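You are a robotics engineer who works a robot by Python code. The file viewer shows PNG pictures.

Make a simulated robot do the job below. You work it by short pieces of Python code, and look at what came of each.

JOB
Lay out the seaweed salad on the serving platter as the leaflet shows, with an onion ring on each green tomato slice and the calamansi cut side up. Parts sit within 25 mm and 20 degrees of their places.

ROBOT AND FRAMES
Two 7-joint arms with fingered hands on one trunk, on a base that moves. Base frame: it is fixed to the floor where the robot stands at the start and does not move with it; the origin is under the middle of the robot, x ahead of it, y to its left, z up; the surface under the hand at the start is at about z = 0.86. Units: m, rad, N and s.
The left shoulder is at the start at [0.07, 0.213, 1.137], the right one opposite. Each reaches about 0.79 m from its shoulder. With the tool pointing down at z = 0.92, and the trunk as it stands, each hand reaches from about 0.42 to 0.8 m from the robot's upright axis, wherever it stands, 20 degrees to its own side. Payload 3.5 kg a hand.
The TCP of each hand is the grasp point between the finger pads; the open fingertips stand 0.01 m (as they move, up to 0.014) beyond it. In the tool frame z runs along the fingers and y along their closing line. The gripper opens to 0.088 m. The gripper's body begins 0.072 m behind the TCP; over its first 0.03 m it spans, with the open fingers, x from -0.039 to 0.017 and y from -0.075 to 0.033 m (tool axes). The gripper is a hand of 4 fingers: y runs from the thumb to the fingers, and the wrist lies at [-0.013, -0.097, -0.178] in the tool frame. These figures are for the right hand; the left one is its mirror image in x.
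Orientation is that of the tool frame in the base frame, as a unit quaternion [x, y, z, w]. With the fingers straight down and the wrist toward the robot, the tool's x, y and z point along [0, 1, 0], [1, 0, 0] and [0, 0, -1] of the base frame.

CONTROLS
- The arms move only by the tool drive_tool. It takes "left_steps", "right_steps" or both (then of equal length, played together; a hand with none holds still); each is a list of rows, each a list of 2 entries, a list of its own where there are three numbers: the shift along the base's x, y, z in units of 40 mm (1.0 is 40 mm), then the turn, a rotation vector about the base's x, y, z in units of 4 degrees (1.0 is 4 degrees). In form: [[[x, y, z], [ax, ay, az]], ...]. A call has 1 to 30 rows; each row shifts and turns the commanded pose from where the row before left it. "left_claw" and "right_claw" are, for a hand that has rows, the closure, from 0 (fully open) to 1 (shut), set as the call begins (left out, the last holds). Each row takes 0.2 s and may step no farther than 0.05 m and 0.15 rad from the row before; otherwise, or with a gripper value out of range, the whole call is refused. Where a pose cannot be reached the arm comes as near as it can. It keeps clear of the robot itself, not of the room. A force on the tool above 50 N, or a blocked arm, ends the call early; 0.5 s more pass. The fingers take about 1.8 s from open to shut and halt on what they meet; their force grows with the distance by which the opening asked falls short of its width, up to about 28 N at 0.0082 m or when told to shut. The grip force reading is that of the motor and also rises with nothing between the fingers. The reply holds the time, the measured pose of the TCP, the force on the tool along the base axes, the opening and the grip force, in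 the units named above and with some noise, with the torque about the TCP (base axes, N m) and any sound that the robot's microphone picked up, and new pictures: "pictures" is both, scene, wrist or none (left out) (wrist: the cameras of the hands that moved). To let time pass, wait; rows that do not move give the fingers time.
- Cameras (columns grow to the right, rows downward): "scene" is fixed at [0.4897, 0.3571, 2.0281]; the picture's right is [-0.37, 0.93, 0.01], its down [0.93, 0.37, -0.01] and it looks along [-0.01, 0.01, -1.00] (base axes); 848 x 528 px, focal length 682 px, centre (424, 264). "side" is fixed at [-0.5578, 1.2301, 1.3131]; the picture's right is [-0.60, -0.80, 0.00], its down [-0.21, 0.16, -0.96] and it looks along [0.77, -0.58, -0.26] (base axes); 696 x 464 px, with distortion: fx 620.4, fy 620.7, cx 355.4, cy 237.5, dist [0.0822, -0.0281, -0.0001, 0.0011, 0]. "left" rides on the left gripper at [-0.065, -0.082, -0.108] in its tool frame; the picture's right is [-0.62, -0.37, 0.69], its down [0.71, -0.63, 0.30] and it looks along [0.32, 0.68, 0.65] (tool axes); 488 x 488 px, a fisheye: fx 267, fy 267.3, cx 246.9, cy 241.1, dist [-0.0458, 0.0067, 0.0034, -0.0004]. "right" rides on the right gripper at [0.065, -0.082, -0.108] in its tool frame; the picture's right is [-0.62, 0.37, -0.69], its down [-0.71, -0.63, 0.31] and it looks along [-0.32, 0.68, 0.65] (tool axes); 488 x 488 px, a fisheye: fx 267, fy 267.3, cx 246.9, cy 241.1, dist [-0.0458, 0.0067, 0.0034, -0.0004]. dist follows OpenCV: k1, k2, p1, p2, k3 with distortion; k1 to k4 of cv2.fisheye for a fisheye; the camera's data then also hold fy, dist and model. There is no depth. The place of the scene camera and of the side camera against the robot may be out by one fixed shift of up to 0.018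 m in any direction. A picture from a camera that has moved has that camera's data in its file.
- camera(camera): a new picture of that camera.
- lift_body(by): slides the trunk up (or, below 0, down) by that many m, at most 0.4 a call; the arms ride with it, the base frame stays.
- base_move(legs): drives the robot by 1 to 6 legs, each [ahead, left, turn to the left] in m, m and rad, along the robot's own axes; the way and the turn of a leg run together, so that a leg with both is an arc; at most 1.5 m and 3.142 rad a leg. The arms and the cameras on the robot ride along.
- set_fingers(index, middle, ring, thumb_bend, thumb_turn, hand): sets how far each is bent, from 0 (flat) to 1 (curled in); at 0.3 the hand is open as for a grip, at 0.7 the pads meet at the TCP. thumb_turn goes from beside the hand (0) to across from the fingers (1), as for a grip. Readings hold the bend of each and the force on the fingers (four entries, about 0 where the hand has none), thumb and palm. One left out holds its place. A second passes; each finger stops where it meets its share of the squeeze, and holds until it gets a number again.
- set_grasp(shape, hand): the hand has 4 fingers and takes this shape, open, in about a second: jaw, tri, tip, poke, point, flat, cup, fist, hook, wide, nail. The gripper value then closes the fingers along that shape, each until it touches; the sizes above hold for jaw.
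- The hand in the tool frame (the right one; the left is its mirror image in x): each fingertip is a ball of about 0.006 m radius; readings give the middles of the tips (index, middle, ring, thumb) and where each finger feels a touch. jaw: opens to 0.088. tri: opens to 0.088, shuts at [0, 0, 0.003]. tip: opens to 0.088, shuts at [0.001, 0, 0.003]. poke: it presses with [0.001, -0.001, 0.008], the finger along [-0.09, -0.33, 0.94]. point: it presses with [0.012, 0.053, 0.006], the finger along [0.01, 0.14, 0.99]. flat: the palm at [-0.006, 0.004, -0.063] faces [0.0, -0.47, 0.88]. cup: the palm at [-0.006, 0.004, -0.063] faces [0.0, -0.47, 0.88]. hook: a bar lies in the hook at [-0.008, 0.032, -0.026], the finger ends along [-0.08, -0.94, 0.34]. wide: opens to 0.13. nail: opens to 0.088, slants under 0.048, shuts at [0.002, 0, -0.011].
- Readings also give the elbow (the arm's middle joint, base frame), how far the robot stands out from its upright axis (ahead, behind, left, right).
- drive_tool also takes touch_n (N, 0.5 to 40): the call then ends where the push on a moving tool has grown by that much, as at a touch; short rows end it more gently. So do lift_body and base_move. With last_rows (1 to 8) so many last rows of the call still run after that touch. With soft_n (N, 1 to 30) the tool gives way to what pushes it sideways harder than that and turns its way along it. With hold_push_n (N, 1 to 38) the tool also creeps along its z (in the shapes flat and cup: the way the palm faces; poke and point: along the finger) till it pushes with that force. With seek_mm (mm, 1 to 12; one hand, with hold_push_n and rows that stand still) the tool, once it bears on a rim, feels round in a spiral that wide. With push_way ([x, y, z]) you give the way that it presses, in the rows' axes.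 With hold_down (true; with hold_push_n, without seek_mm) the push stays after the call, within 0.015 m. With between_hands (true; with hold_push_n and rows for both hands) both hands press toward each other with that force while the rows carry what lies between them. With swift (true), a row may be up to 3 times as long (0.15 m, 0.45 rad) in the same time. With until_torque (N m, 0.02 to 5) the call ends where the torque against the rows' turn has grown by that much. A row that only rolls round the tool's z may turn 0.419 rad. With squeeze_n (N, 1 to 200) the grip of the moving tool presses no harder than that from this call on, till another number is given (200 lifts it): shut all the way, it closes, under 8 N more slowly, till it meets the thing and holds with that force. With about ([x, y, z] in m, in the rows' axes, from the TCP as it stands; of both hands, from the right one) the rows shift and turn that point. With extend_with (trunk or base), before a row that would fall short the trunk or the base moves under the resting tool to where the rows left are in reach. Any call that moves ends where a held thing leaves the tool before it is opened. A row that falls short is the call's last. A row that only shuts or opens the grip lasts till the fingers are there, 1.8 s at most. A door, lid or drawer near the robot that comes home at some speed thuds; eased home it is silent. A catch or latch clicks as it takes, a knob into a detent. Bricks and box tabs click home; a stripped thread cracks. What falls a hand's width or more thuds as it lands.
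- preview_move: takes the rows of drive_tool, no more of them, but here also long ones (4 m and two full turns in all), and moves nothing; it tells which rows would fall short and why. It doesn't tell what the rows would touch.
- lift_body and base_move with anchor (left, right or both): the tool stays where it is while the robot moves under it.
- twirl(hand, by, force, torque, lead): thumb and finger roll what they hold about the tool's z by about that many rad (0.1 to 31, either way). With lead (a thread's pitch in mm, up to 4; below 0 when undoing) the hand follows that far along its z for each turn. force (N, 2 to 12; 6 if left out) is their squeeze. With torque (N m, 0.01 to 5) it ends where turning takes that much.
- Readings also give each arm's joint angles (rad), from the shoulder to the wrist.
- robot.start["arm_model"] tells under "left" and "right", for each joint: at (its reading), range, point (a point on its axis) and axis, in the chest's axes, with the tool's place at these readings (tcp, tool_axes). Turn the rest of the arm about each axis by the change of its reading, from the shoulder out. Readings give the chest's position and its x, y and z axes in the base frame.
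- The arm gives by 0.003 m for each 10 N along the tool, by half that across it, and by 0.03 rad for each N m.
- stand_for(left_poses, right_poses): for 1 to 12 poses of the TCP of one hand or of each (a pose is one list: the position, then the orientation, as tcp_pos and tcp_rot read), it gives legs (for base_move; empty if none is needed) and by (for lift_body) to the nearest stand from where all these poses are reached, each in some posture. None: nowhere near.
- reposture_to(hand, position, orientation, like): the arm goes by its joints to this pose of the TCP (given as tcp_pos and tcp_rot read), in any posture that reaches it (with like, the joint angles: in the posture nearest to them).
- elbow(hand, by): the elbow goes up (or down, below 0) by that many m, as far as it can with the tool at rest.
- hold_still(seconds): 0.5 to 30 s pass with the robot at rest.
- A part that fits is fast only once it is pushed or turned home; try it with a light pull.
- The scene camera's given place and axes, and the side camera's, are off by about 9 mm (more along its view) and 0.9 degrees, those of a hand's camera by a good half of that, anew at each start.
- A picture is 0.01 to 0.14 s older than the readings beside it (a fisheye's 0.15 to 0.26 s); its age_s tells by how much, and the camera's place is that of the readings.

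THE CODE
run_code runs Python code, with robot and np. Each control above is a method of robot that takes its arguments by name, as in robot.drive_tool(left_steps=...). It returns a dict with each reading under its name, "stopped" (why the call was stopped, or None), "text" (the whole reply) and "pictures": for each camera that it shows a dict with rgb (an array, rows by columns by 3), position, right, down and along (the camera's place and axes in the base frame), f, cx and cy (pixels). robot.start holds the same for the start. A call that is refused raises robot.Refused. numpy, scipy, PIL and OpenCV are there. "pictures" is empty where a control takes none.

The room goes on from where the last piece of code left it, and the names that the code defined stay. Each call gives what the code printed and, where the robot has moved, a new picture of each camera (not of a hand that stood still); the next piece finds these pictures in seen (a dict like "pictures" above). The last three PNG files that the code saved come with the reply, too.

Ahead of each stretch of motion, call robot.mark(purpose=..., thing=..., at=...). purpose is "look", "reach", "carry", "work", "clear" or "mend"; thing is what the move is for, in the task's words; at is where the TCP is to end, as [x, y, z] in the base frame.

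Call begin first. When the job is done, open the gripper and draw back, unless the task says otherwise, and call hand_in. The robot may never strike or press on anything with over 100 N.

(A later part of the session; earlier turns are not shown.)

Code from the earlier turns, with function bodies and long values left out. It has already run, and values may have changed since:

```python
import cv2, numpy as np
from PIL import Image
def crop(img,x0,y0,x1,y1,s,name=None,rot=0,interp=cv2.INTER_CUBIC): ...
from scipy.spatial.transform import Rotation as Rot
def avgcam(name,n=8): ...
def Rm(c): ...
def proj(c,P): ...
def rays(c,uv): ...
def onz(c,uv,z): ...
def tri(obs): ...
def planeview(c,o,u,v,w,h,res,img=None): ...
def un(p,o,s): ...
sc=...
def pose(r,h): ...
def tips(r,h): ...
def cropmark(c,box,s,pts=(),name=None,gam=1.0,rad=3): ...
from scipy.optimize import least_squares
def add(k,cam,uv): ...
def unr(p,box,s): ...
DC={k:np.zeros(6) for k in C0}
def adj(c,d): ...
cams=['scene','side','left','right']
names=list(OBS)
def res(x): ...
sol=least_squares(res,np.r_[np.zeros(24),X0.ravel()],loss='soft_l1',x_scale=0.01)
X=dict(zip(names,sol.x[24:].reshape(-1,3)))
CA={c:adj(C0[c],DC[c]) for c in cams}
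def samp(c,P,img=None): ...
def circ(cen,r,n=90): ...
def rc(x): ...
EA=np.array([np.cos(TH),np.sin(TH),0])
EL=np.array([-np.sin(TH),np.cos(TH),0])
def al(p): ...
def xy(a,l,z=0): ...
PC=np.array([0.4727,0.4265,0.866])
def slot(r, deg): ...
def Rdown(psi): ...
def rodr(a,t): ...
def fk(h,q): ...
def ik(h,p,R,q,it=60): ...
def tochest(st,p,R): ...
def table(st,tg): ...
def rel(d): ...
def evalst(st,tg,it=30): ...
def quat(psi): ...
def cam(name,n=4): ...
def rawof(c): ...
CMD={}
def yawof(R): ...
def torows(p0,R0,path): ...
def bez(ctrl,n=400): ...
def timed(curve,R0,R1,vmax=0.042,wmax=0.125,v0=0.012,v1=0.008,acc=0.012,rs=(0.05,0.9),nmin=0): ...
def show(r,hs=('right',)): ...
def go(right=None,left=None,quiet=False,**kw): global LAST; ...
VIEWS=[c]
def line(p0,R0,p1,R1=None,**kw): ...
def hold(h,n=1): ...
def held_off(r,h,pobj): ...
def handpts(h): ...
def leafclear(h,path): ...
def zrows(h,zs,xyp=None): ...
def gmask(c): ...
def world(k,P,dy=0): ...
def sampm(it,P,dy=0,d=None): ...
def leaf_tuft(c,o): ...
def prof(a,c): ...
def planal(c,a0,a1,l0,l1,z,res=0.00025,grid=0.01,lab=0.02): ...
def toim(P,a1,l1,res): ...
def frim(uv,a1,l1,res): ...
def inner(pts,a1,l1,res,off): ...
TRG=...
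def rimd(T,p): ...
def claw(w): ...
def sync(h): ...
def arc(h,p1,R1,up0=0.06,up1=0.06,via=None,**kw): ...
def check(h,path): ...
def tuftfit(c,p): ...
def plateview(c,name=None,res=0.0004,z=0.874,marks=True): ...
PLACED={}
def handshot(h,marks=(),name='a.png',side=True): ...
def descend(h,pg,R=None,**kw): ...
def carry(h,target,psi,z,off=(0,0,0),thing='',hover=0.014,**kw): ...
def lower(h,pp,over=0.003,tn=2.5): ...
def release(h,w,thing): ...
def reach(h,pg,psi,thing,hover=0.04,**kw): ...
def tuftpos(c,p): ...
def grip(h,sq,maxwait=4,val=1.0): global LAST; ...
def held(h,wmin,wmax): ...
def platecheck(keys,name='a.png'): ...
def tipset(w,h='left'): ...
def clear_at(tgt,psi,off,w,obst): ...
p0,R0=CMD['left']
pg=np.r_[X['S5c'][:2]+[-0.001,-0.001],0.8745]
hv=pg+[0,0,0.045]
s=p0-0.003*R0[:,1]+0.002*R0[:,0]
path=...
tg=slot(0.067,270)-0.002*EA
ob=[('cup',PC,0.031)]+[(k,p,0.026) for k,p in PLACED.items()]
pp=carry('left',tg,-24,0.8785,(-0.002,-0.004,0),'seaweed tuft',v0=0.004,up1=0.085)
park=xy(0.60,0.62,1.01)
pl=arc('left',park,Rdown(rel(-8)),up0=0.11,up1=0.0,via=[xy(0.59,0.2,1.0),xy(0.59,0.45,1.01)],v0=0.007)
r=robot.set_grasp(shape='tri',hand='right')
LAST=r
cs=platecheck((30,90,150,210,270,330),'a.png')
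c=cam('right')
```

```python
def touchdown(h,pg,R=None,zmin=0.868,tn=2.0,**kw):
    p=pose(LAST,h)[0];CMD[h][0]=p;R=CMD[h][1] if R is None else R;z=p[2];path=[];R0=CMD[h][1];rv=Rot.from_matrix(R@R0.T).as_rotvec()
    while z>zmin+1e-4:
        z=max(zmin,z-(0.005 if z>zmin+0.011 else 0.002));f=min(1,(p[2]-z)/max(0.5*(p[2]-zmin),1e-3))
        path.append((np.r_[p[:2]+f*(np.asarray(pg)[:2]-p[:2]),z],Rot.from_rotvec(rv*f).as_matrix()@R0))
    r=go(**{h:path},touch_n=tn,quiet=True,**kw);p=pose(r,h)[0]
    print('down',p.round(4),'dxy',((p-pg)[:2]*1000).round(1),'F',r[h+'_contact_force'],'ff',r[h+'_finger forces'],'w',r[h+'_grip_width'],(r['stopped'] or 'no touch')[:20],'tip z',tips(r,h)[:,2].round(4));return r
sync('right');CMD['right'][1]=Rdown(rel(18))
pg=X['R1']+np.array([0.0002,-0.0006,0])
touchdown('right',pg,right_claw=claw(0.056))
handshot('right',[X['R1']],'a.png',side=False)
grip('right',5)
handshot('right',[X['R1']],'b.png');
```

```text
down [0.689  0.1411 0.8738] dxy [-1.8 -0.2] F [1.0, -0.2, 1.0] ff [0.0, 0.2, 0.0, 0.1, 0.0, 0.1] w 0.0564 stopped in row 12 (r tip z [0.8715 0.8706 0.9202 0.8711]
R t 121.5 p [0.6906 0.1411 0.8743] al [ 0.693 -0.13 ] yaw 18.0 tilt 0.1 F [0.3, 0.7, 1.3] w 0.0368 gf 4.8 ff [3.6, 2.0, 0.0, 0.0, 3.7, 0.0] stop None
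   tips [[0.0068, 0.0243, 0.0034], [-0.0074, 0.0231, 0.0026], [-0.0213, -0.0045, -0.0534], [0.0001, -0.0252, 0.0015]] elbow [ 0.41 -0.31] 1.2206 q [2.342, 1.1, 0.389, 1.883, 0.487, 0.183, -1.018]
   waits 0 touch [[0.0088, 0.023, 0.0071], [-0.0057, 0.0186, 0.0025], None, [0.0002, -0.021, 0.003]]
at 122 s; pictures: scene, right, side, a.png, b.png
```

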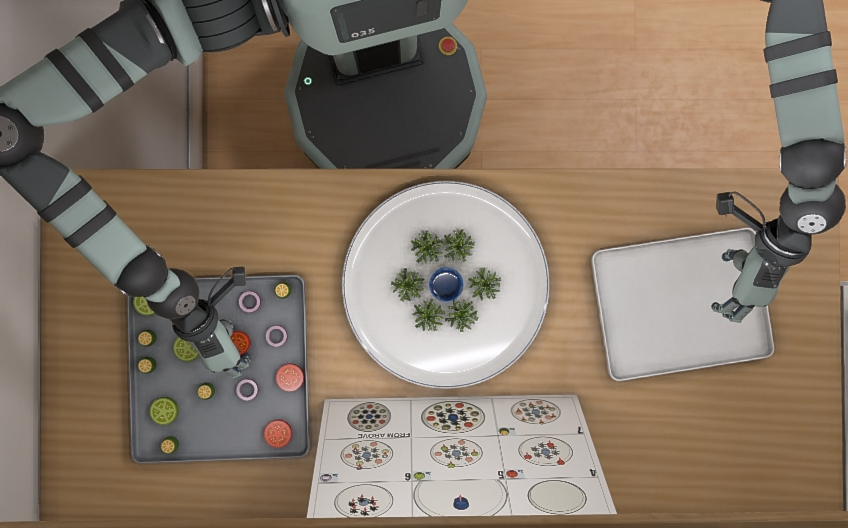

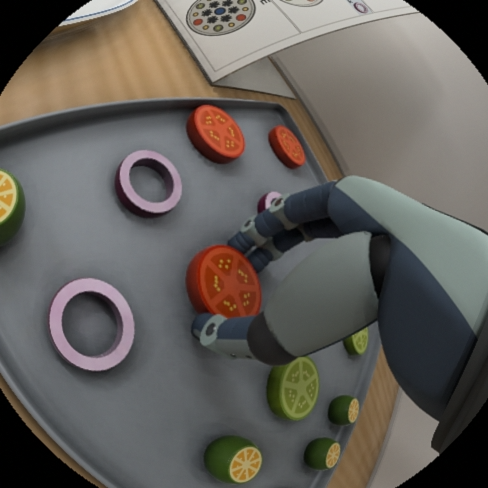

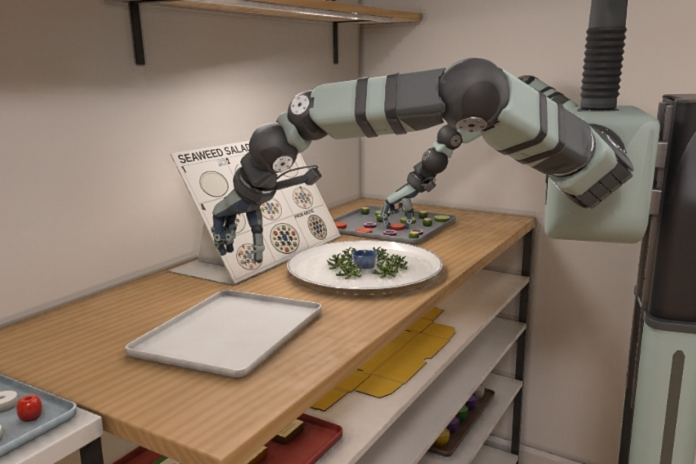

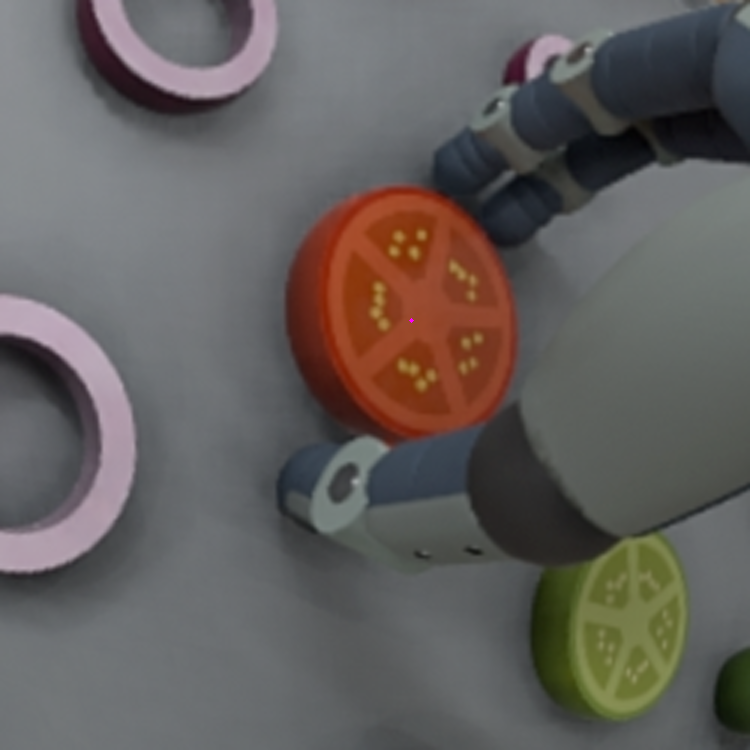

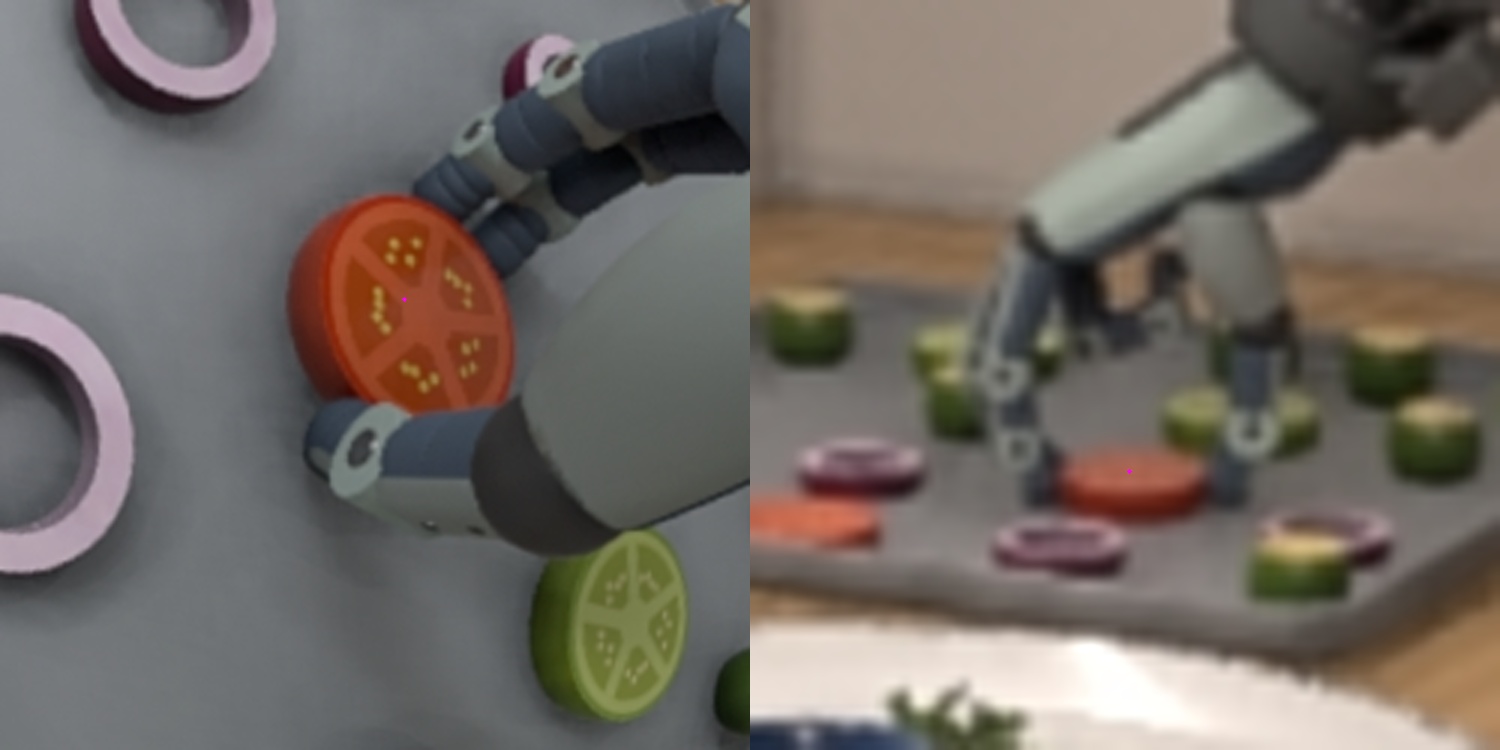

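```python
RO=0.1195
def plateclear(tgt,psi,w,off=(0,0,0),extra=()):
    ob=[('cup',PC,0.031)]+[(k,p,RAD[k[0]]) for k,p in PLACED.items() if k not in extra]
    R=Rdown(rel(psi));p=np.asarray(tgt)-R@np.asarray(off,float);Q=p+tipset(w)@R.T
    m={nm:np.linalg.norm(Q[:,:2]-c_[:2],axis=1).min()-r_-0.006 for nm,c_,r_ in ob};k=min(m,key=m.get)
    return psi,round(float(m[k])*1000,1),k,round(float(np.linalg.norm(Q[:,:2]-PC[:2],axis=1).max())*1000)
RAD=dict(s=0.027,r=0.023,g=0.023,k=0.0135,o=0.018)
tg=slot(RO,60);sync('right')
for psi in (0,5,10,15,20,25):
    path=arc('right',tg+[0,0,.012],Rdown(rel(psi)),up0=0.07,up1=0.09);print(plateclear(tg,psi,0.054),robot.preview_move(right_steps=torows(*CMD['right'],path))['text'].split('\n')[0][:120])
```

```text
(0, 16.4, 's90', 144) every row is in reach
(5, 14.1, 's90', 146) every row is in reach
(10, 12.0, 's90', 148) every row is in reach
(15, 10.2, 's90', 149) every row is in reach
(20, 8.8, 's90', 150) every row is in reach
(25, 7.8, 's90', 151) every row is in reach
at 122 s; pictures: scene, side
```

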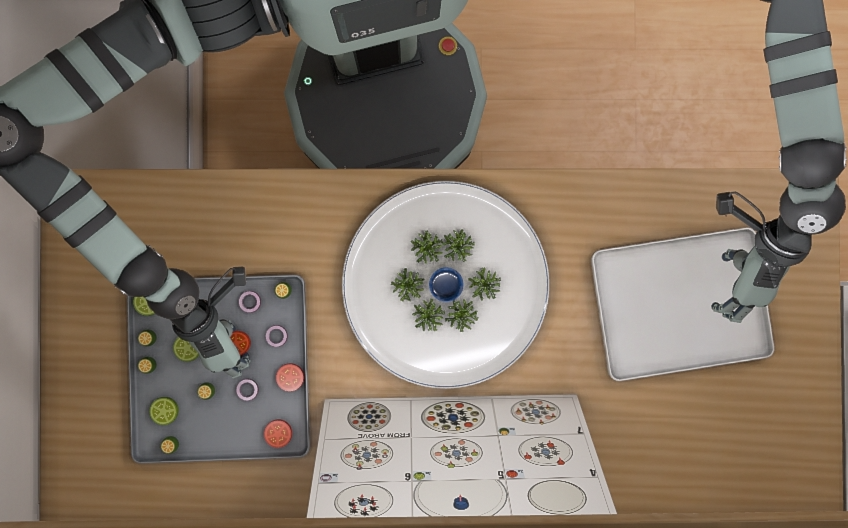

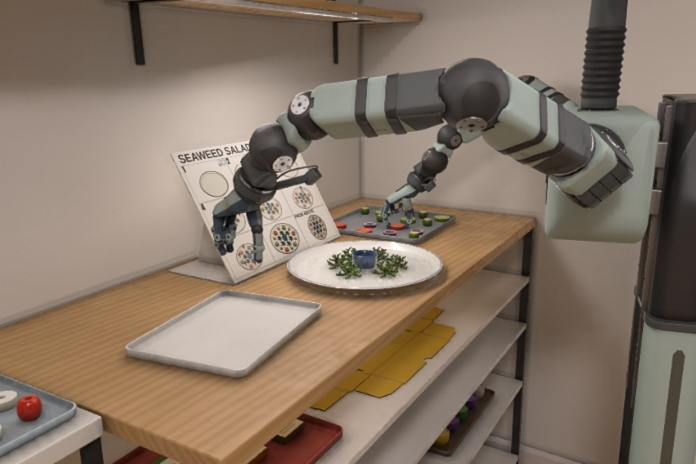

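```python
TOP=dict(s=0.897,r=0.876,g=0.883,k=0.885,o=0.883)
ONTRAY={k:X[k].copy() for k in sc}
def overclear(h,path,skip=()):
    P=[CMD[h][0]]+[p for p,R in path];Rs=[CMD[h][1]]+[R for p,R in path];w=LAST[h+'_grip_width'];m=(9,'')
    ob=[('cup',PC,0.029,0.897)]+[(k,p,RAD[k[0]],TOP[k[0]]) for k,p in PLACED.items()]+[(k,p,RAD[k[0].lower()],p[2]+0.001) for k,p in ONTRAY.items()]
    for i in range(len(path)):
        for f in (0.25,0.5,0.75,1):
            p=P[i]+f*(P[i+1]-P[i]);Q=p+np.vstack([tipset(w),[[0,0,0]]])@Rs[i+1].T;rr=np.array([.006,.006,.006,w/2+0.002])
            for nm,c_,r_,zt in ob:
                if nm in skip: continue
                d=np.maximum(np.linalg.norm(Q[:,:2]-c_[:2],axis=1)-r_-rr,p[2]-0.012-zt).min()
                if d<m[0]: m=(round(float(d),4),nm,i)
    return m
SKIP=[]
def check(h,path):
    t=robot.preview_move(**{h+'_steps':torows(*CMD[h],path)})['text'].split('\n')[0];lc=leafclear(h,path);oc=overclear(h,path,SKIP)
    print('rows',len(path),'leaf',lc,'over',oc,'zmax %.3f'%max(p[2] for p,R in path),t); assert t.startswith('every') and lc>0.012 and oc[0]>0.001
del ONTRAY['R1']
pp=carry('right',tg,5,0.878,(0,-0.001,0),'red tomato slice',hover=0.011,v0=0.004,acc=0.008,up0=0.06,up1=0.075)
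c=handshot('right',circ(pose(LAST,'right')[0]+[0,0,-0.002],.0228,12))
```

```text
rows 18 leaf 0.077 over (0.0136, 's90', 15) zmax 0.955 every row is in reach
  err mm [-0.4 -2.  -1.8] deg [-0.26  0.02  0.13]
R t 126.2 p [0.4894 0.5434 0.8872] al [0.658 0.318] yaw 5.1 tilt 0.3 F [-0.5, 0.6, -0.5] w 0.0336 gf 4.7 ff [2.6, 1.2, 0.1, 0.1, 3.8, 0.0] stop None
   tips [[0.0063, 0.0223, 0.0043], [-0.0076, 0.0222, 0.0028], [-0.0208, -0.0038, -0.0547], [0.0009, -0.024, 0.0027]] elbow [0.45 0.09] 1.2112 q [1.927, -0.382, 0.817, 1.068, 0.974, -0.051, 0.119]
   touch [[0.0059, 0.0176, 0.0037], [-0.0059, 0.018, 0.003], None, [-0.0005, -0.0192, 0.0025]]
at 126 s; pictures: scene, right, side, a.png
```

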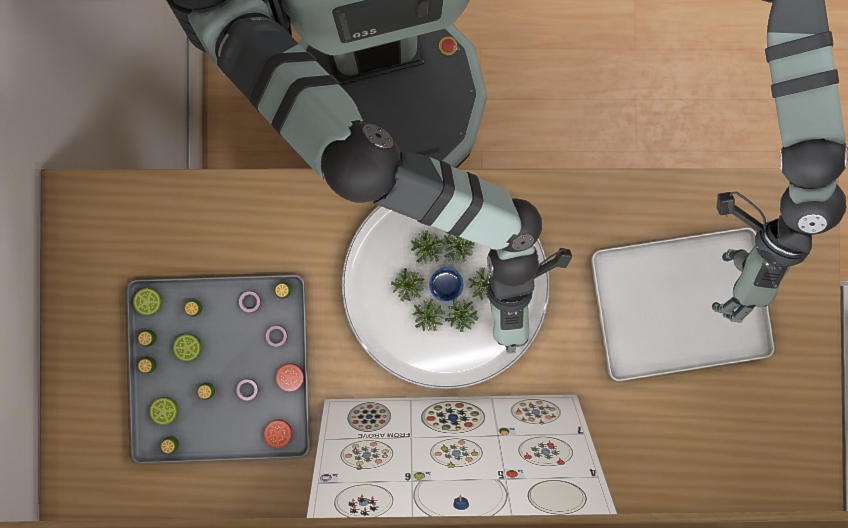

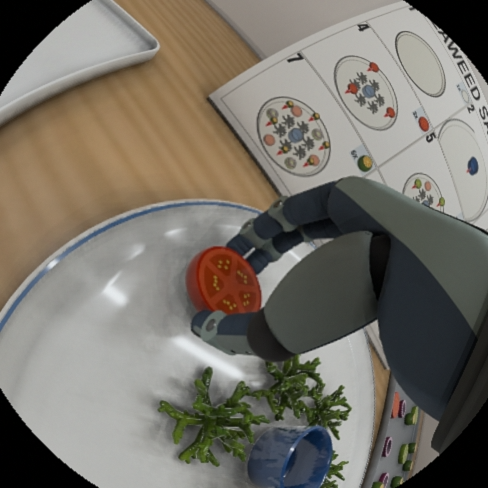

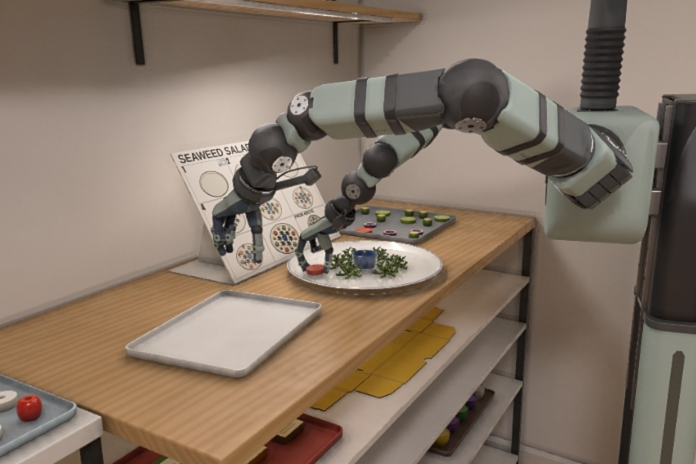

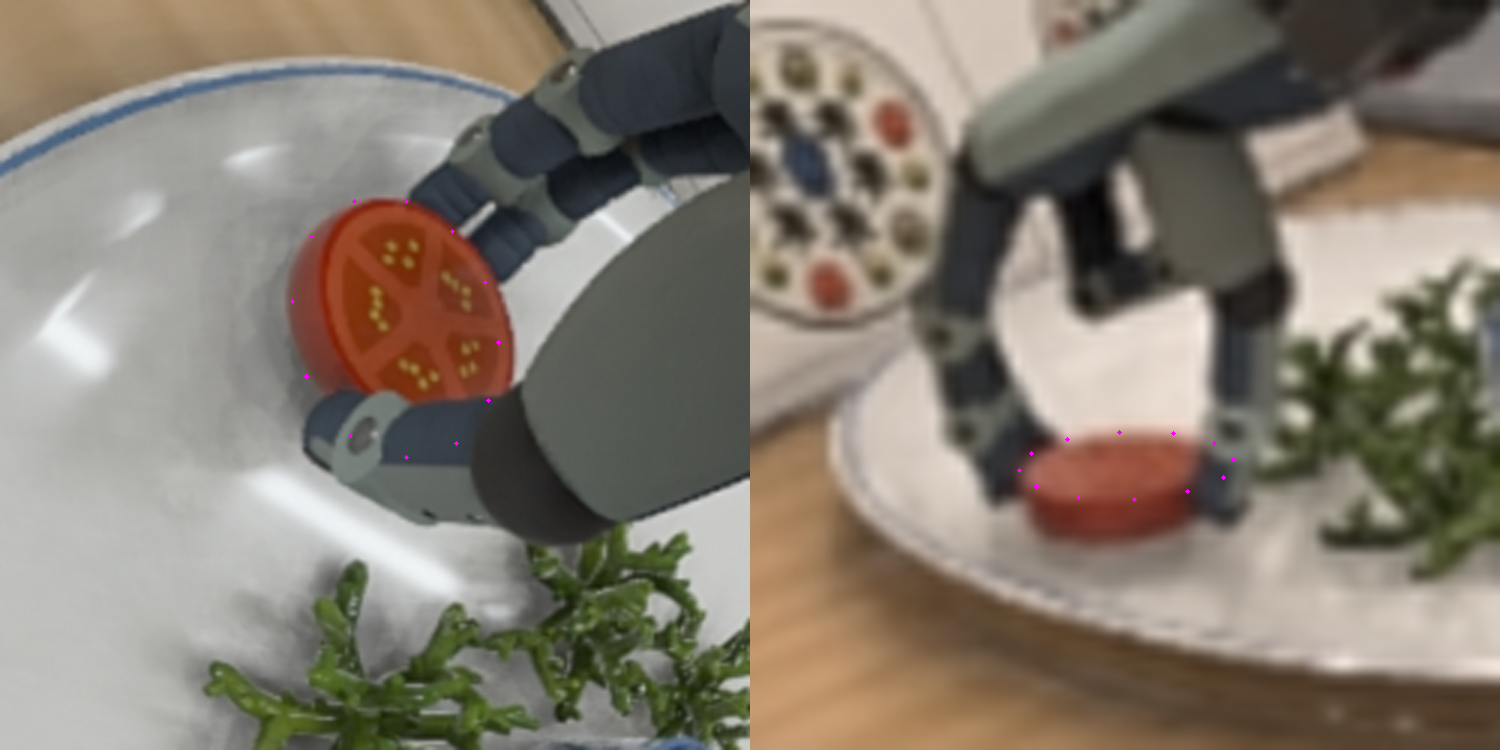

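```python
lower('right',pp,tn=2);release('right',0.055,'red tomato slice')
PLACED['r60']=tg+[0,0,0.009]
handshot('right',circ(tg+[0,0,0.010],.0228,12),'b.png')
def trayclear(k,psi,w,off=(0,0,0)):
    R=Rdown(rel(psi));p=ONTRAY[k]-R@np.asarray(off,float);Q=p+tipset(w)@R.T
    m={nm:np.linalg.norm(Q[:,:2]-c_[:2],axis=1).min()-RAD[nm[0].lower()]-0.006 for nm,c_ in ONTRAY.items() if nm!=k}
    m['rim']=min(rimd(TRG,q) for q in Q)-0.006;kk=min(m,key=m.get)
    return psi,round(float(m[kk])*1000,1),kk
for k in ('R2','R3','G1','G2','G3'): print(k,[trayclear(k,psi,0.054) for psi in range(-60,81,10)])
for d in (300,180,0,120,240): print(d,[plateclear(slot(RO,d),psi,0.054) for psi in range(-10,101,10)])
```

```text
lowered [0.4912 0.5467 0.8776] dxy [ 1.4  1.3 -0.4] F [0.4, -0.2, -0.3] ff [2.4, 1.3, 0.0, 0.0, 3.7, 0.0] w 0.0341 stopped in row 5 (ri
released w 0.0556 ff [0.0, 0.1, 0.1, 0.0, 0.0, 0.0] [0.4911 0.5467 0.8777]
R2 [(-60, -9.5, 'rim'), (-50, -6.3, 'rim'), (-40, -2.3, 'rim'), (-30, 2.3, 'rim'), (-20, 7.5, 'rim'), (-10, 13.0, 'rim'), (0, 13.1, 'rim'), (10, 7.4, 'rim'), (20, 2.2, 'rim'), (30, -2.6, 'rim'), (40, -6.7, 'rim'), (50, -10.0, 'rim'), (60, -12.4, 'rim'), (70, -13.9, 'rim'), (80, -14.3, 'rim')]
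R3 [(-60, 8.6, 'rim'), (-50, 4.5, 'rim'), (-40, 1.2, 'rim'), (-30, -1.2, 'rim'), (-20, -2.6, 'rim'), (-10, -3.0, 'rim'), (0, -2.4, 'rim'), (10, -3.0, 'rim'), (20, -2.8, 'rim'), (30, -1.6, 'rim'), (40, 0.6, 'rim'), (50, 3.7, 'rim'), (60, 7.6, 'rim'), (70, 8.2, 'rim'), (80, 7.8, 'rim')]
G1 [(-60, -8.6, 'rim'), (-50, -6.4, 'rim'), (-40, -3.3, 'rim'), (-30, -1.5, 'rim'), (-20, -4.0, 'rim'), (-10, -5.6, 'rim'), (0, -6.2, 'rim'), (10, -5.8, 'rim'), (20, -4.4, 'rim'), (30, -2.1, 'rim'), (40, 1.1, 'rim'), (50, -1.1, 'rim'), (60, -4.5, 'rim'), (70, -7.1, 'rim'), (80, -8.7, 'rim')]
G2 [(-60, 18.7, 'K4'), (-50, 18.6, 'K4'), (-40, 20.4, 'K4'), (-30, 17.1, 'K2'), (-20, 14.1, 'K2'), (-10, 13.0, 'K2'), (0, 13.8, 'K2'), (10, 16.5, 'K2'), (20, 20.6, 'K2'), (30, 25.4, 'K5'), (40, 25.4, 'K5'), (50, 21.2, 'K3'), (60, 17.6, 'K3'), (70, 15.5, 'K3'), (80, 15.3, 'K3')]
G3 [(-60, 13.4, 'rim'), (-50, 15.5, 'rim'), (-40, 17.0, 'K6'), (-30, 11.7, 'K6'), (-20, 7.3, 'K6'), (-10, 4.4, 'K6'), (0, 3.9, 'K6'), (10, 5.3, 'K6'), (20, 3.8, 'K6'), (30, 4.7, 'K6'), (40, 7.8, 'K6'), (50, 12.3, 'K6'), (60, 17.4, 'rim'), (70, 14.9, 'rim'), (80, 13.3, 'rim')]
300 [(-10, 11.1, 's270', 148), (0, 15.5, 's270', 144), (10, 20.7, 's270', 140), (20, 26.3, 's270', 136), (30, 29.1, 's330', 131), (40, 23.4, 's330', 129), (50, 18.0, 's330', 134), (60, 13.4, 's330', 139), (70, 9.9, 's330', 143), (80, 7.9, 's330', 146), (90, 7.8, 's330', 149), (100, 8.5, 's330', 151)]
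180 [(-10, -5.0, 's150', 152), (0, -8.0, 's150', 153), (10, -8.8, 's150', 152), (20, -7.2, 's150', 151), (30, -8.8, 's150', 149), (40, -8.1, 's150', 146), (50, -5.3, 's150', 143), (60, -0.9, 's150', 139), (70, 4.4, 's150', 134), (80, 10.2, 's150', 129), (90, 16.0, 's150', 131), (100, 18.5, 's210', 136)]
0 [(-10, 8.8, 's30', 153), (0, 11.4, 's30', 153), (10, 11.6, 's330', 153), (20, 10.2, 's330', 153), (30, 10.5, 's330', 152), (40, 12.5, 's330', 150), (50, 16.0, 's330', 148), (60, 20.5, 's330', 144), (70, 25.7, 's330', 140), (80, 31.3, 's330', 136), (90, 29.6, 's30', 131), (100, 23.9, 's30', 129)]
120 [(-10, 6.8, 's90', 143), (0, 10.0, 's90', 139), (10, 14.3, 's90', 134), (20, 19.5, 's90', 129), (30, 25.2, 's90', 131), (40, 31.1, 's90', 136), (50, 27.2, 's150', 140), (60, 22.9, 's150', 144), (70, 19.7, 's150', 148), (80, 17.9, 's150', 150), (90, 17.7, 's150', 152), (100, 19.1, 's150', 153)]
240 [(-10, 15.0, 's270', 134), (0, 10.7, 's270', 139), (10, 7.7, 's270', 143), (20, 6.4, 's270', 146), (30, 6.9, 's270', 149), (40, 6.7, 's270', 151), (50, 6.5, 's270', 152), (60, 8.1, 's270', 152), (70, 7.0, 's210', 152), (80, 6.0, 's210', 151), (90, 7.0, 's210', 149), (100, 6.2, 's210', 146)]
at 129 s; pictures: scene, right, side, b.png
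```

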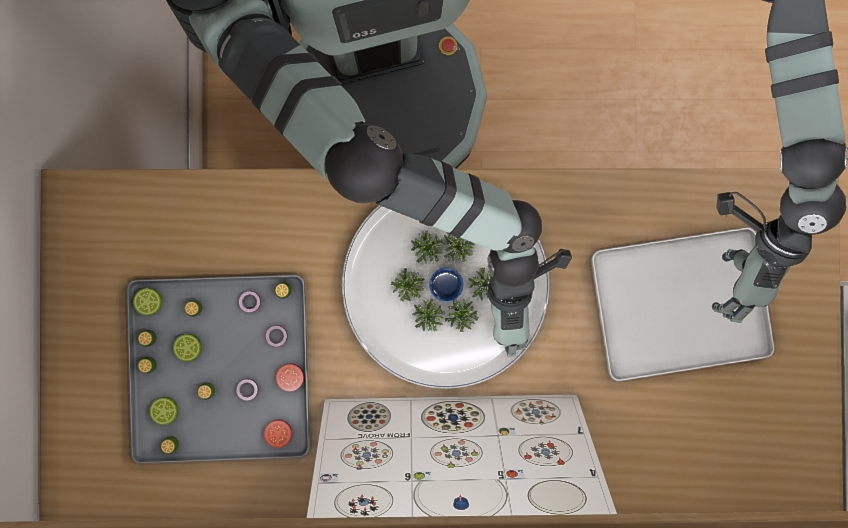

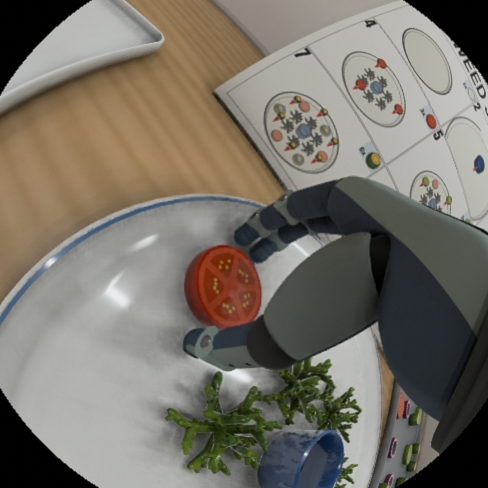

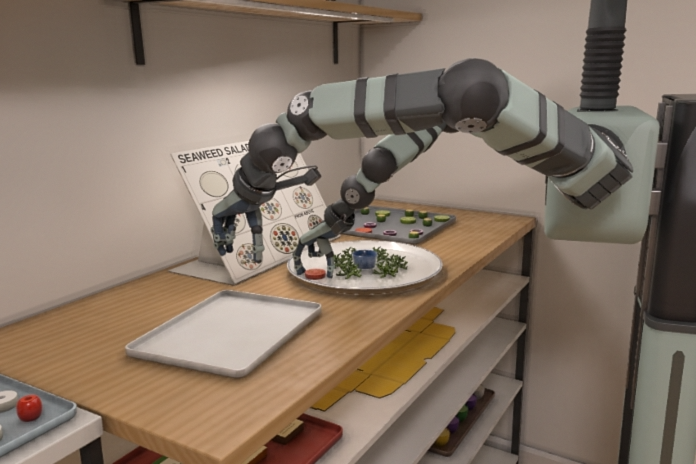

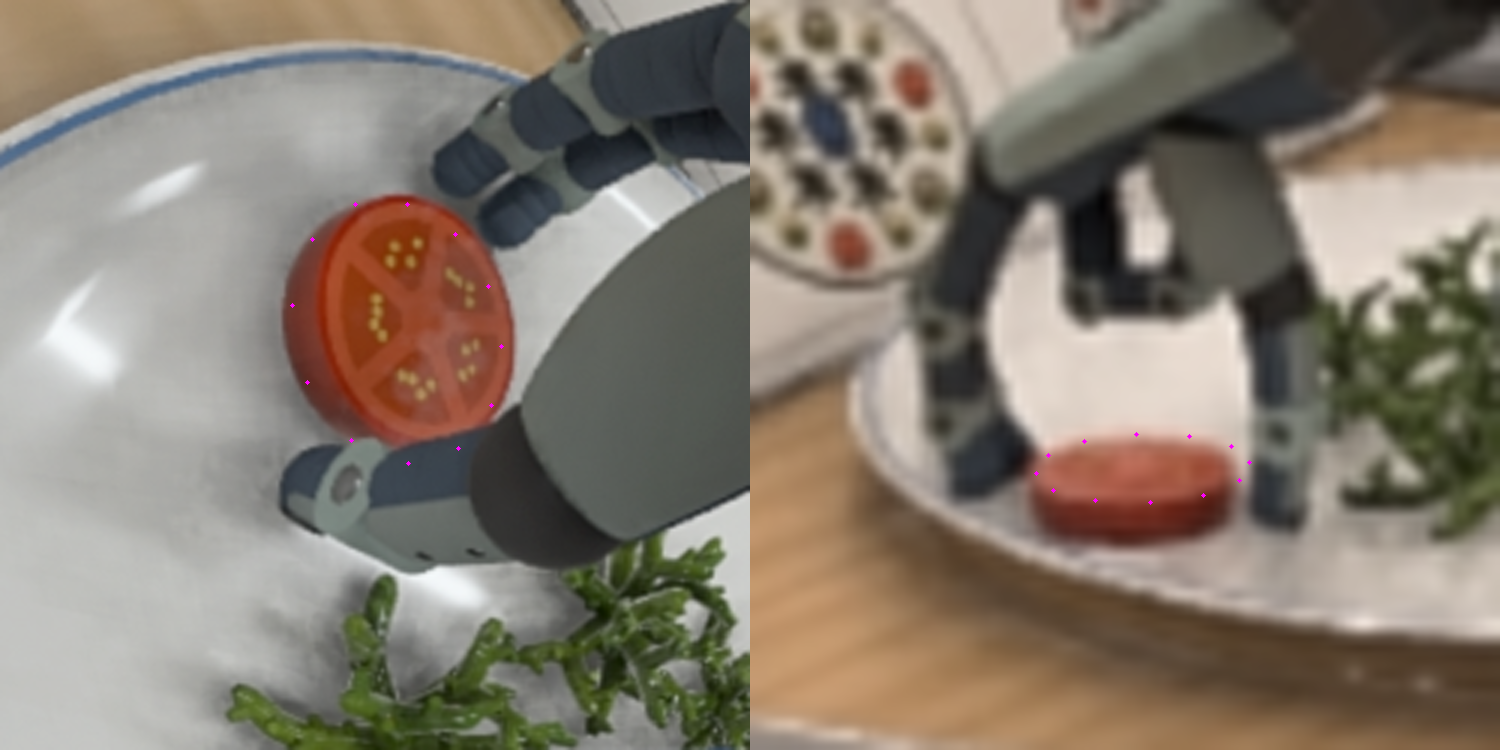

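```python
print('wall at floor',al(onz(CA['scene'],(203,100),0.0)[0]),al(onz(CA['scene'],(192,100),0.1)[0]))
def discfit(c,p,r,kind):
    # centre of a part's top face from a hand picture, by its outline at the top's height
    p=np.array(p,float);im=planeview(c,p+0.035*EA+0.035*EL,-EL,-EA,.07,.07,0.0002).astype(np.float32)
    return im
def topshot(k,name,r):
    c=cam('right');p=ONTRAY[k];a,l=al(p);res=0.00016
    im=planal(c,a-.06,a+.06,l-.06,l+.06,p[2],res);im=(255*(im/255.)**.8).astype(np.uint8)
    for P in circ(p,r,24): q=toim(P,a+.06,l+.06,res)[0];cv2.circle(im,(int(q[0]),int(q[1])),1,(255,0,255),-1)
    for P in tips(LAST,'right')[[0,1,3]]: q=toim(P,a+.06,l+.06,res)[0];cv2.circle(im,(int(q[0]),int(q[1])),int(.006/res),(0,255,255),1)
    for nn,d in TRG:
        t=np.array([-nn[1],nn[0]]);c_=np.array([a,l]);c_=c_-(nn@c_-d)*nn
        for s_ in np.arange(-.06,.06,.005): e=c_+s_*t;cv2.circle(im,(int((l+.06-e[1])/res),int((a+.06-e[0])/res)),1,(255,255,0),-1)
    if name: Image.fromarray(im).save(name)
    return im
pg=np.r_[X['R2'][:2],0.874]
reach('right',pg,3,'red tomato slice',hover=0.024,up0=0.08,up1=0.05)
topshot('R2','a.png',0.0228);plateview(cam('scene'),'b.png');
```

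```text
wall at floor [ 0.06786699 -0.44128799] [ 0.09321677 -0.44193269]
rows 15 leaf 0.032 over (-0.0084, 'r60', 0) zmax 0.952 every row is in reach
Traceback (most recent call last):
  File "code46", line 18, in <module>
    reach('right',pg,3,'red tomato slice',hover=0.024,up0=0.08,up1=0.05)
    ~~~~~^^^^^^^^^^^^^^^^^^^^^^^^^^^^^^^^^^^^^^^^^^^^^^^^^^^^^^^^^^^^^^^
  File "code30", line 14, in reach
    path=arc(h,pg+[0,0,hover],Rdown(rel(psi)),**dict(dict(up0=0.085,up1=0.04,v0=0.008),**kw));check(h,path)
                                                                                              ~~~~~^^^^^^^^
  File "code44", line 18, in check
    print('rows',len(path),'leaf',lc,'over',oc,'zmax %.3f'%max(p[2] for p,R in path),t); assert t.startswith('every') and lc>0.012 and oc[0]>0.001
                                                                                                ^^^^^^^^^^^^^^^^^^^^^^^^^^^^^^^^^^^^^^^^^^^^^^^^^^
AssertionError
at 129 s; pictures: scene, side
```

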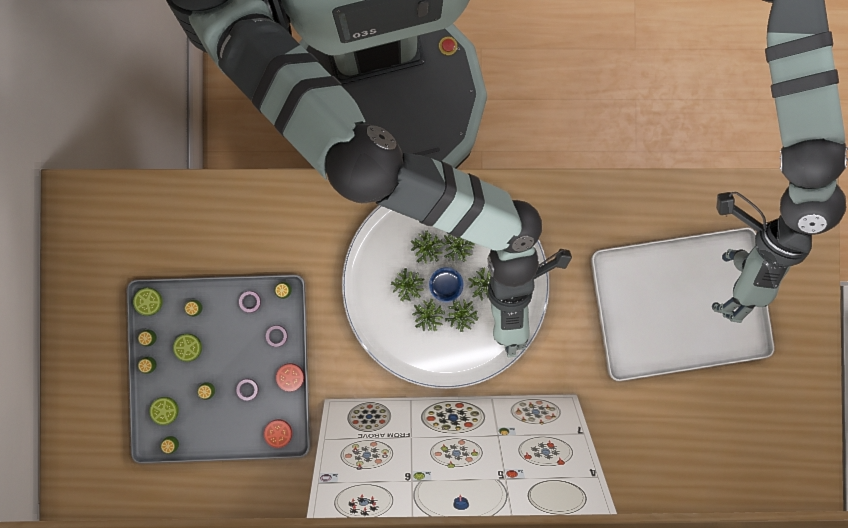

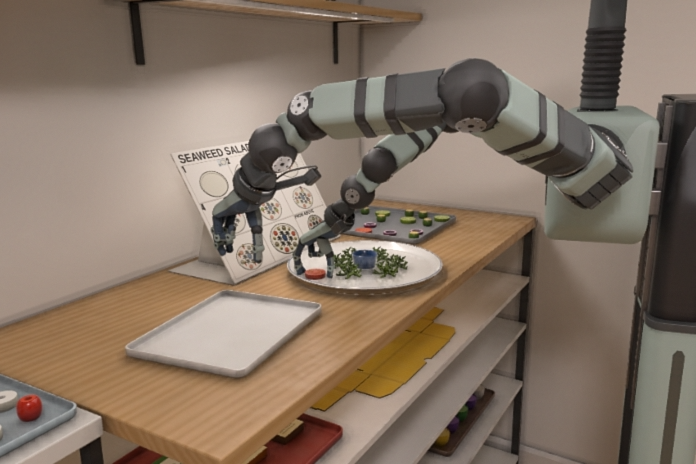

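```python
def overclear(h,path,skip=()):
    P=[CMD[h][0]]+[p for p,R in path];Rs=[CMD[h][1]]+[R for p,R in path];w=LAST[h+'_grip_width'];m=(9,'')
    load=LAST[h+'_finger forces'][4]>0.5
    ob=[('cup',PC,0.029,0.897)]+[(k,p,RAD[k[0]],TOP[k[0]]) for k,p in PLACED.items()]+[(k,p,RAD[k[0].lower()],p[2]+0.001) for k,p in ONTRAY.items()]
    S=np.vstack([tipset(w),[[0,0,0]]]) if load else tipset(w);rr=np.array([.006,.006,.006,w/2+0.004])[:len(S)]
    for i in range(len(path)):
        for f in (0.25,0.5,0.75,1):
            p=P[i]+f*(P[i+1]-P[i]);Q=p+S@Rs[i+1].T
            for nm,c_,r_,zt in ob:
                if nm in skip: continue
                d=np.maximum(np.linalg.norm(Q[:,:2]-c_[:2],axis=1)-r_-rr,p[2]-0.011-zt).min()
                if d<m[0]: m=(round(float(d),4),nm,i)
    return m
reach('right',pg,3,'red tomato slice',hover=0.024,up0=0.08,up1=0.05)
topshot('R2','a.png',0.0228);plateview(cam('scene'),'b.png');
```

```text
rows 15 leaf 0.032 over (0.002, 'r60', 0) zmax 0.952 every row is in reach
  err mm [ 0.1 -0.7  1.3] deg [ 0.1  -0.06  0.12]
R t 133.6 p [0.7105 0.2421 0.8993] al [ 0.749 -0.044] yaw 3.1 tilt 0.1 F [-0.1, 0.7, -0.1] w 0.0556 gf 0.1 ff [0.1, 0.1, 0.1, 0.0, 0.0, 0.1] stop None
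   tips [[0.0066, 0.0337, 0.0028], [-0.0075, 0.034, 0.0031], [-0.0211, -0.0069, -0.0472], [-0.0005, -0.0347, 0.003]] elbow [ 0.48 -0.2 ] 1.2626 q [2.189, 0.642, 0.527, 1.709, 0.614, 0.201, -0.407]
at 134 s; pictures: scene, right, side, a.png, b.png
```

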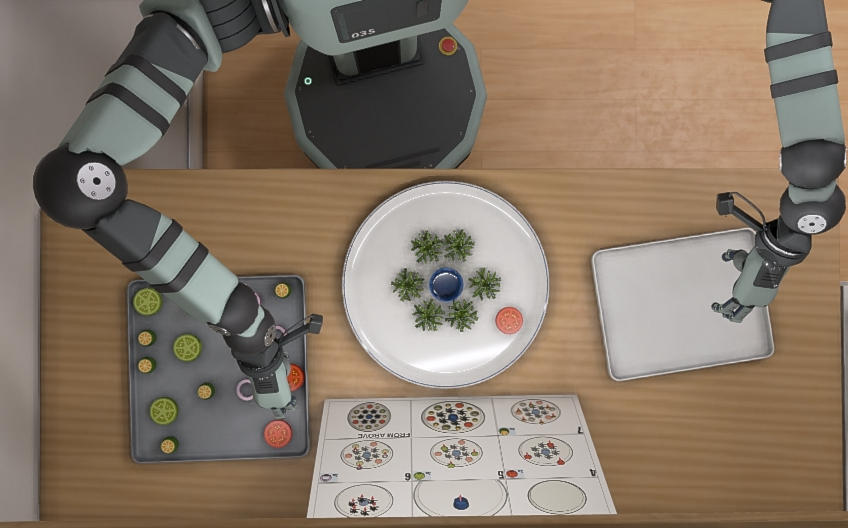

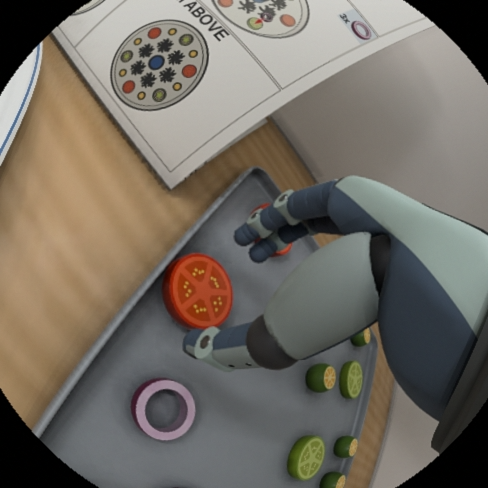

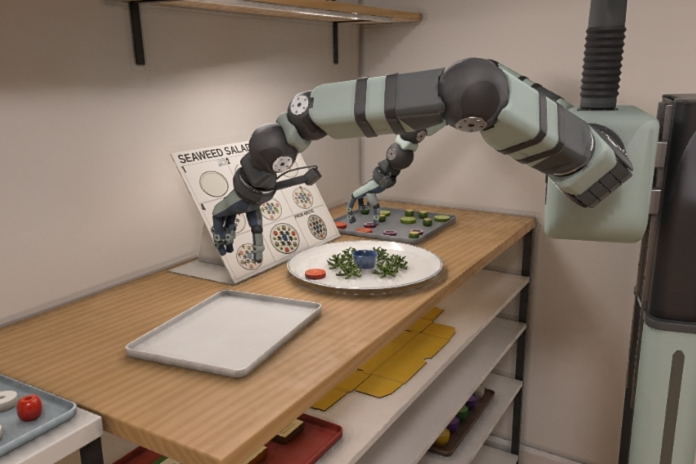

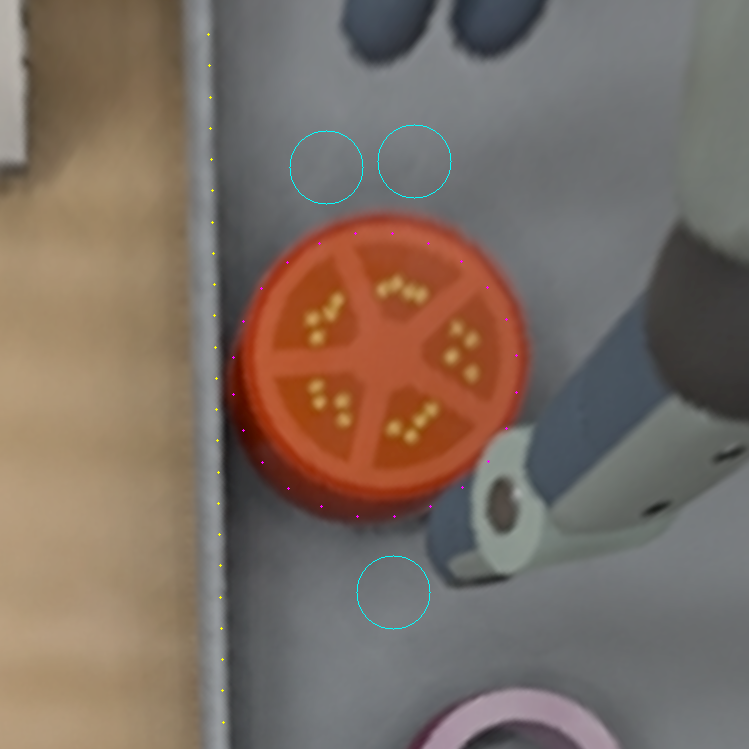

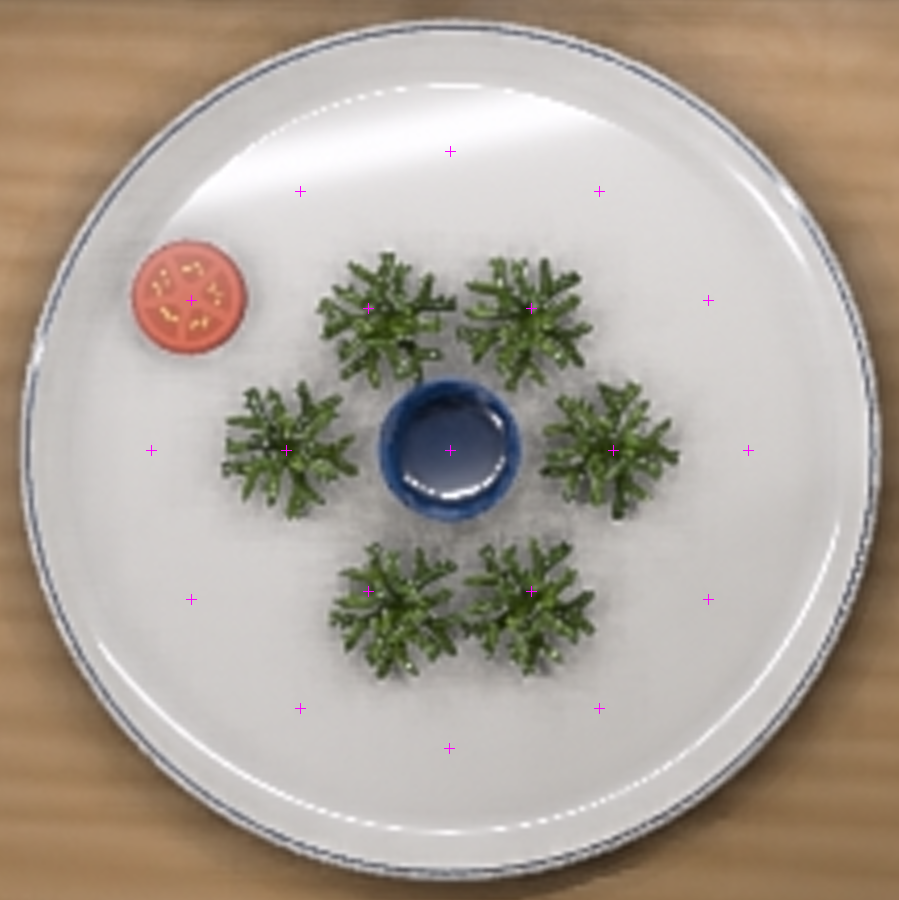

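```python
cnow=cam('right');a_,l_=al(ONTRAY['R2'])
def frompl(c,px,a1,l1,res,z): e=frim(px,a1,l1,res);return proj(c,xy(e[0],e[1],z))[0]
EXTRA=[(VIEWS[0],{k:un(p,(0,100),3) for k,p in dict(R3=(258,258),O3=(154,646),K5=(410,885),G3=(679,925)).items()}),
 (VIEWS[-1],{k:un(p,(0,100),3) for k,p in dict(R1=(542,603),R2=(538,208),R3=(755,208),O2=(355,367),O1=(231,687),O3=(702,413),K1=(13,437),K2=(566,1021),K3=(837,1041),K4=(908,928),G2=(735,858)).items()}),
 (cnow,{'R2':frompl(cnow,(386,357),a_+.06,l_+.06,0.00016,ONTRAY['R2'][2]),'Lb':np.array([156.3,62.3]),'O2':np.array([165.5,410.5]),'K5':np.array([327.5,378]),'G2':np.array([308.5,458])})]
print([c['name'] for c,_ in EXTRA])
nb=24+3*len(names)
def res2(x):
    r=[res(x[:nb])];Xx=x[24:nb].reshape(-1,3)
    for i,(c,ob) in enumerate(EXTRA):
        e=x[nb+6*i:nb+6*i+6];cc=adj(adj(rawof(c),x[18:24]),e);r.append(e/np.array([.0006]*3+[.002]*3))
        for k,uv in ob.items(): r.append((proj(cc,Xx[names.index(k)])[0]-uv)/0.6)
    return np.concatenate(r)
sol2=least_squares(res2,np.r_[sol.x,np.zeros(6*len(EXTRA))],loss='soft_l1',x_scale=0.01)
print(np.sqrt(np.mean(sol2.fun**2)))
for i,c in enumerate(cams): print(c,((sol2.x[6*i:6*i+3]-DC[c][:3])*1000).round(1),np.degrees(sol2.x[6*i+3:6*i+6]-DC[c][3:]).round(2))
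X2=dict(zip(names,sol2.x[24:nb].reshape(-1,3)))
for k in sc: print(k,X2[k].round(4),((X2[k]-X[k])*1000).round(1))
print(sol2.fun[len(sol.fun):].round(1))
```

```text
['right', 'right', 'right']
0.46972268868337563
scene [ 0.5 -0.2  2.3] [ 0.02  0.06 -0.02]
side [-0.8  1.9  6.3] [-0.13 -0.05 -0.05]
left [-0.   0.   0.4] [-0.13  0.03  0.05]
right [-0.5  0.5  0.1] [-0.11 -0.08 -0.06]
G1 [ 0.6793 -0.0201  0.8733] [-0.4  0.6  1.9]
G2 [0.7259 0.0681 0.8733] [-0.4  0.   1.8]
G3 [0.8362 0.0715 0.8734] [-0.7  0.3  1.9]
R1 [0.6902 0.1419 0.8734] [-0.4 -0.   1.8]
R2 [0.7103 0.2424 0.8734] [-0.1 -0.4  1.8]
R3 [0.8026 0.2587 0.8732] [-1.  -0.4  1.7]
O1 [0.6188 0.1351 0.8719] [-0.1  0.4  1.8]
O2 [0.6551 0.1965 0.8719] [-0.3 -0.4  1.8]
O3 [0.7546 0.1851 0.8719] [-0.8  0.   1.9]
K1 [0.5807 0.1796 0.8823] [-0.3  0.3  2.1]
K2 [0.6621 0.0537 0.8823] [-0.4  0.4  2.1]
K3 [0.7353 0.0016 0.8823] [-0.8  0.5  2.2]
K4 [0.7766 0.0184 0.8822] [-0.9  0.5  2.2]
K5 [0.7801 0.1238 0.8822] [-1.6  0.2  2.1]
K6 [0.8842 0.1013 0.8823] [-1.2  0.2  2.2]
[ 0.7 -0.4 -0.1 -0.2 -0.2 -0.1 -0.1 -0.9  0.1  0.1  0.6 -0.1 -0.3  0.4
 -0.2  0.   0.9 -0.6 -0.1 -1.2 -0.1 -0.1  1.1 -0.5  1.1  1.3 -0.1 -0.3
 -0.2  0.6  0.3  0.   0.   0.5 -0.2 -0.2 -0.2 -0.6 -0.3 -0.  -0.8 -1.
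 -1.1  0.5 -0.3  0.3  0.2  1.5 -1.7  0.8 -0.2  0.3 -0.1 -0.3  0.5 -0.7
  1.   0.3]
at 134 s; pictures: none, as the robot has not moved
```

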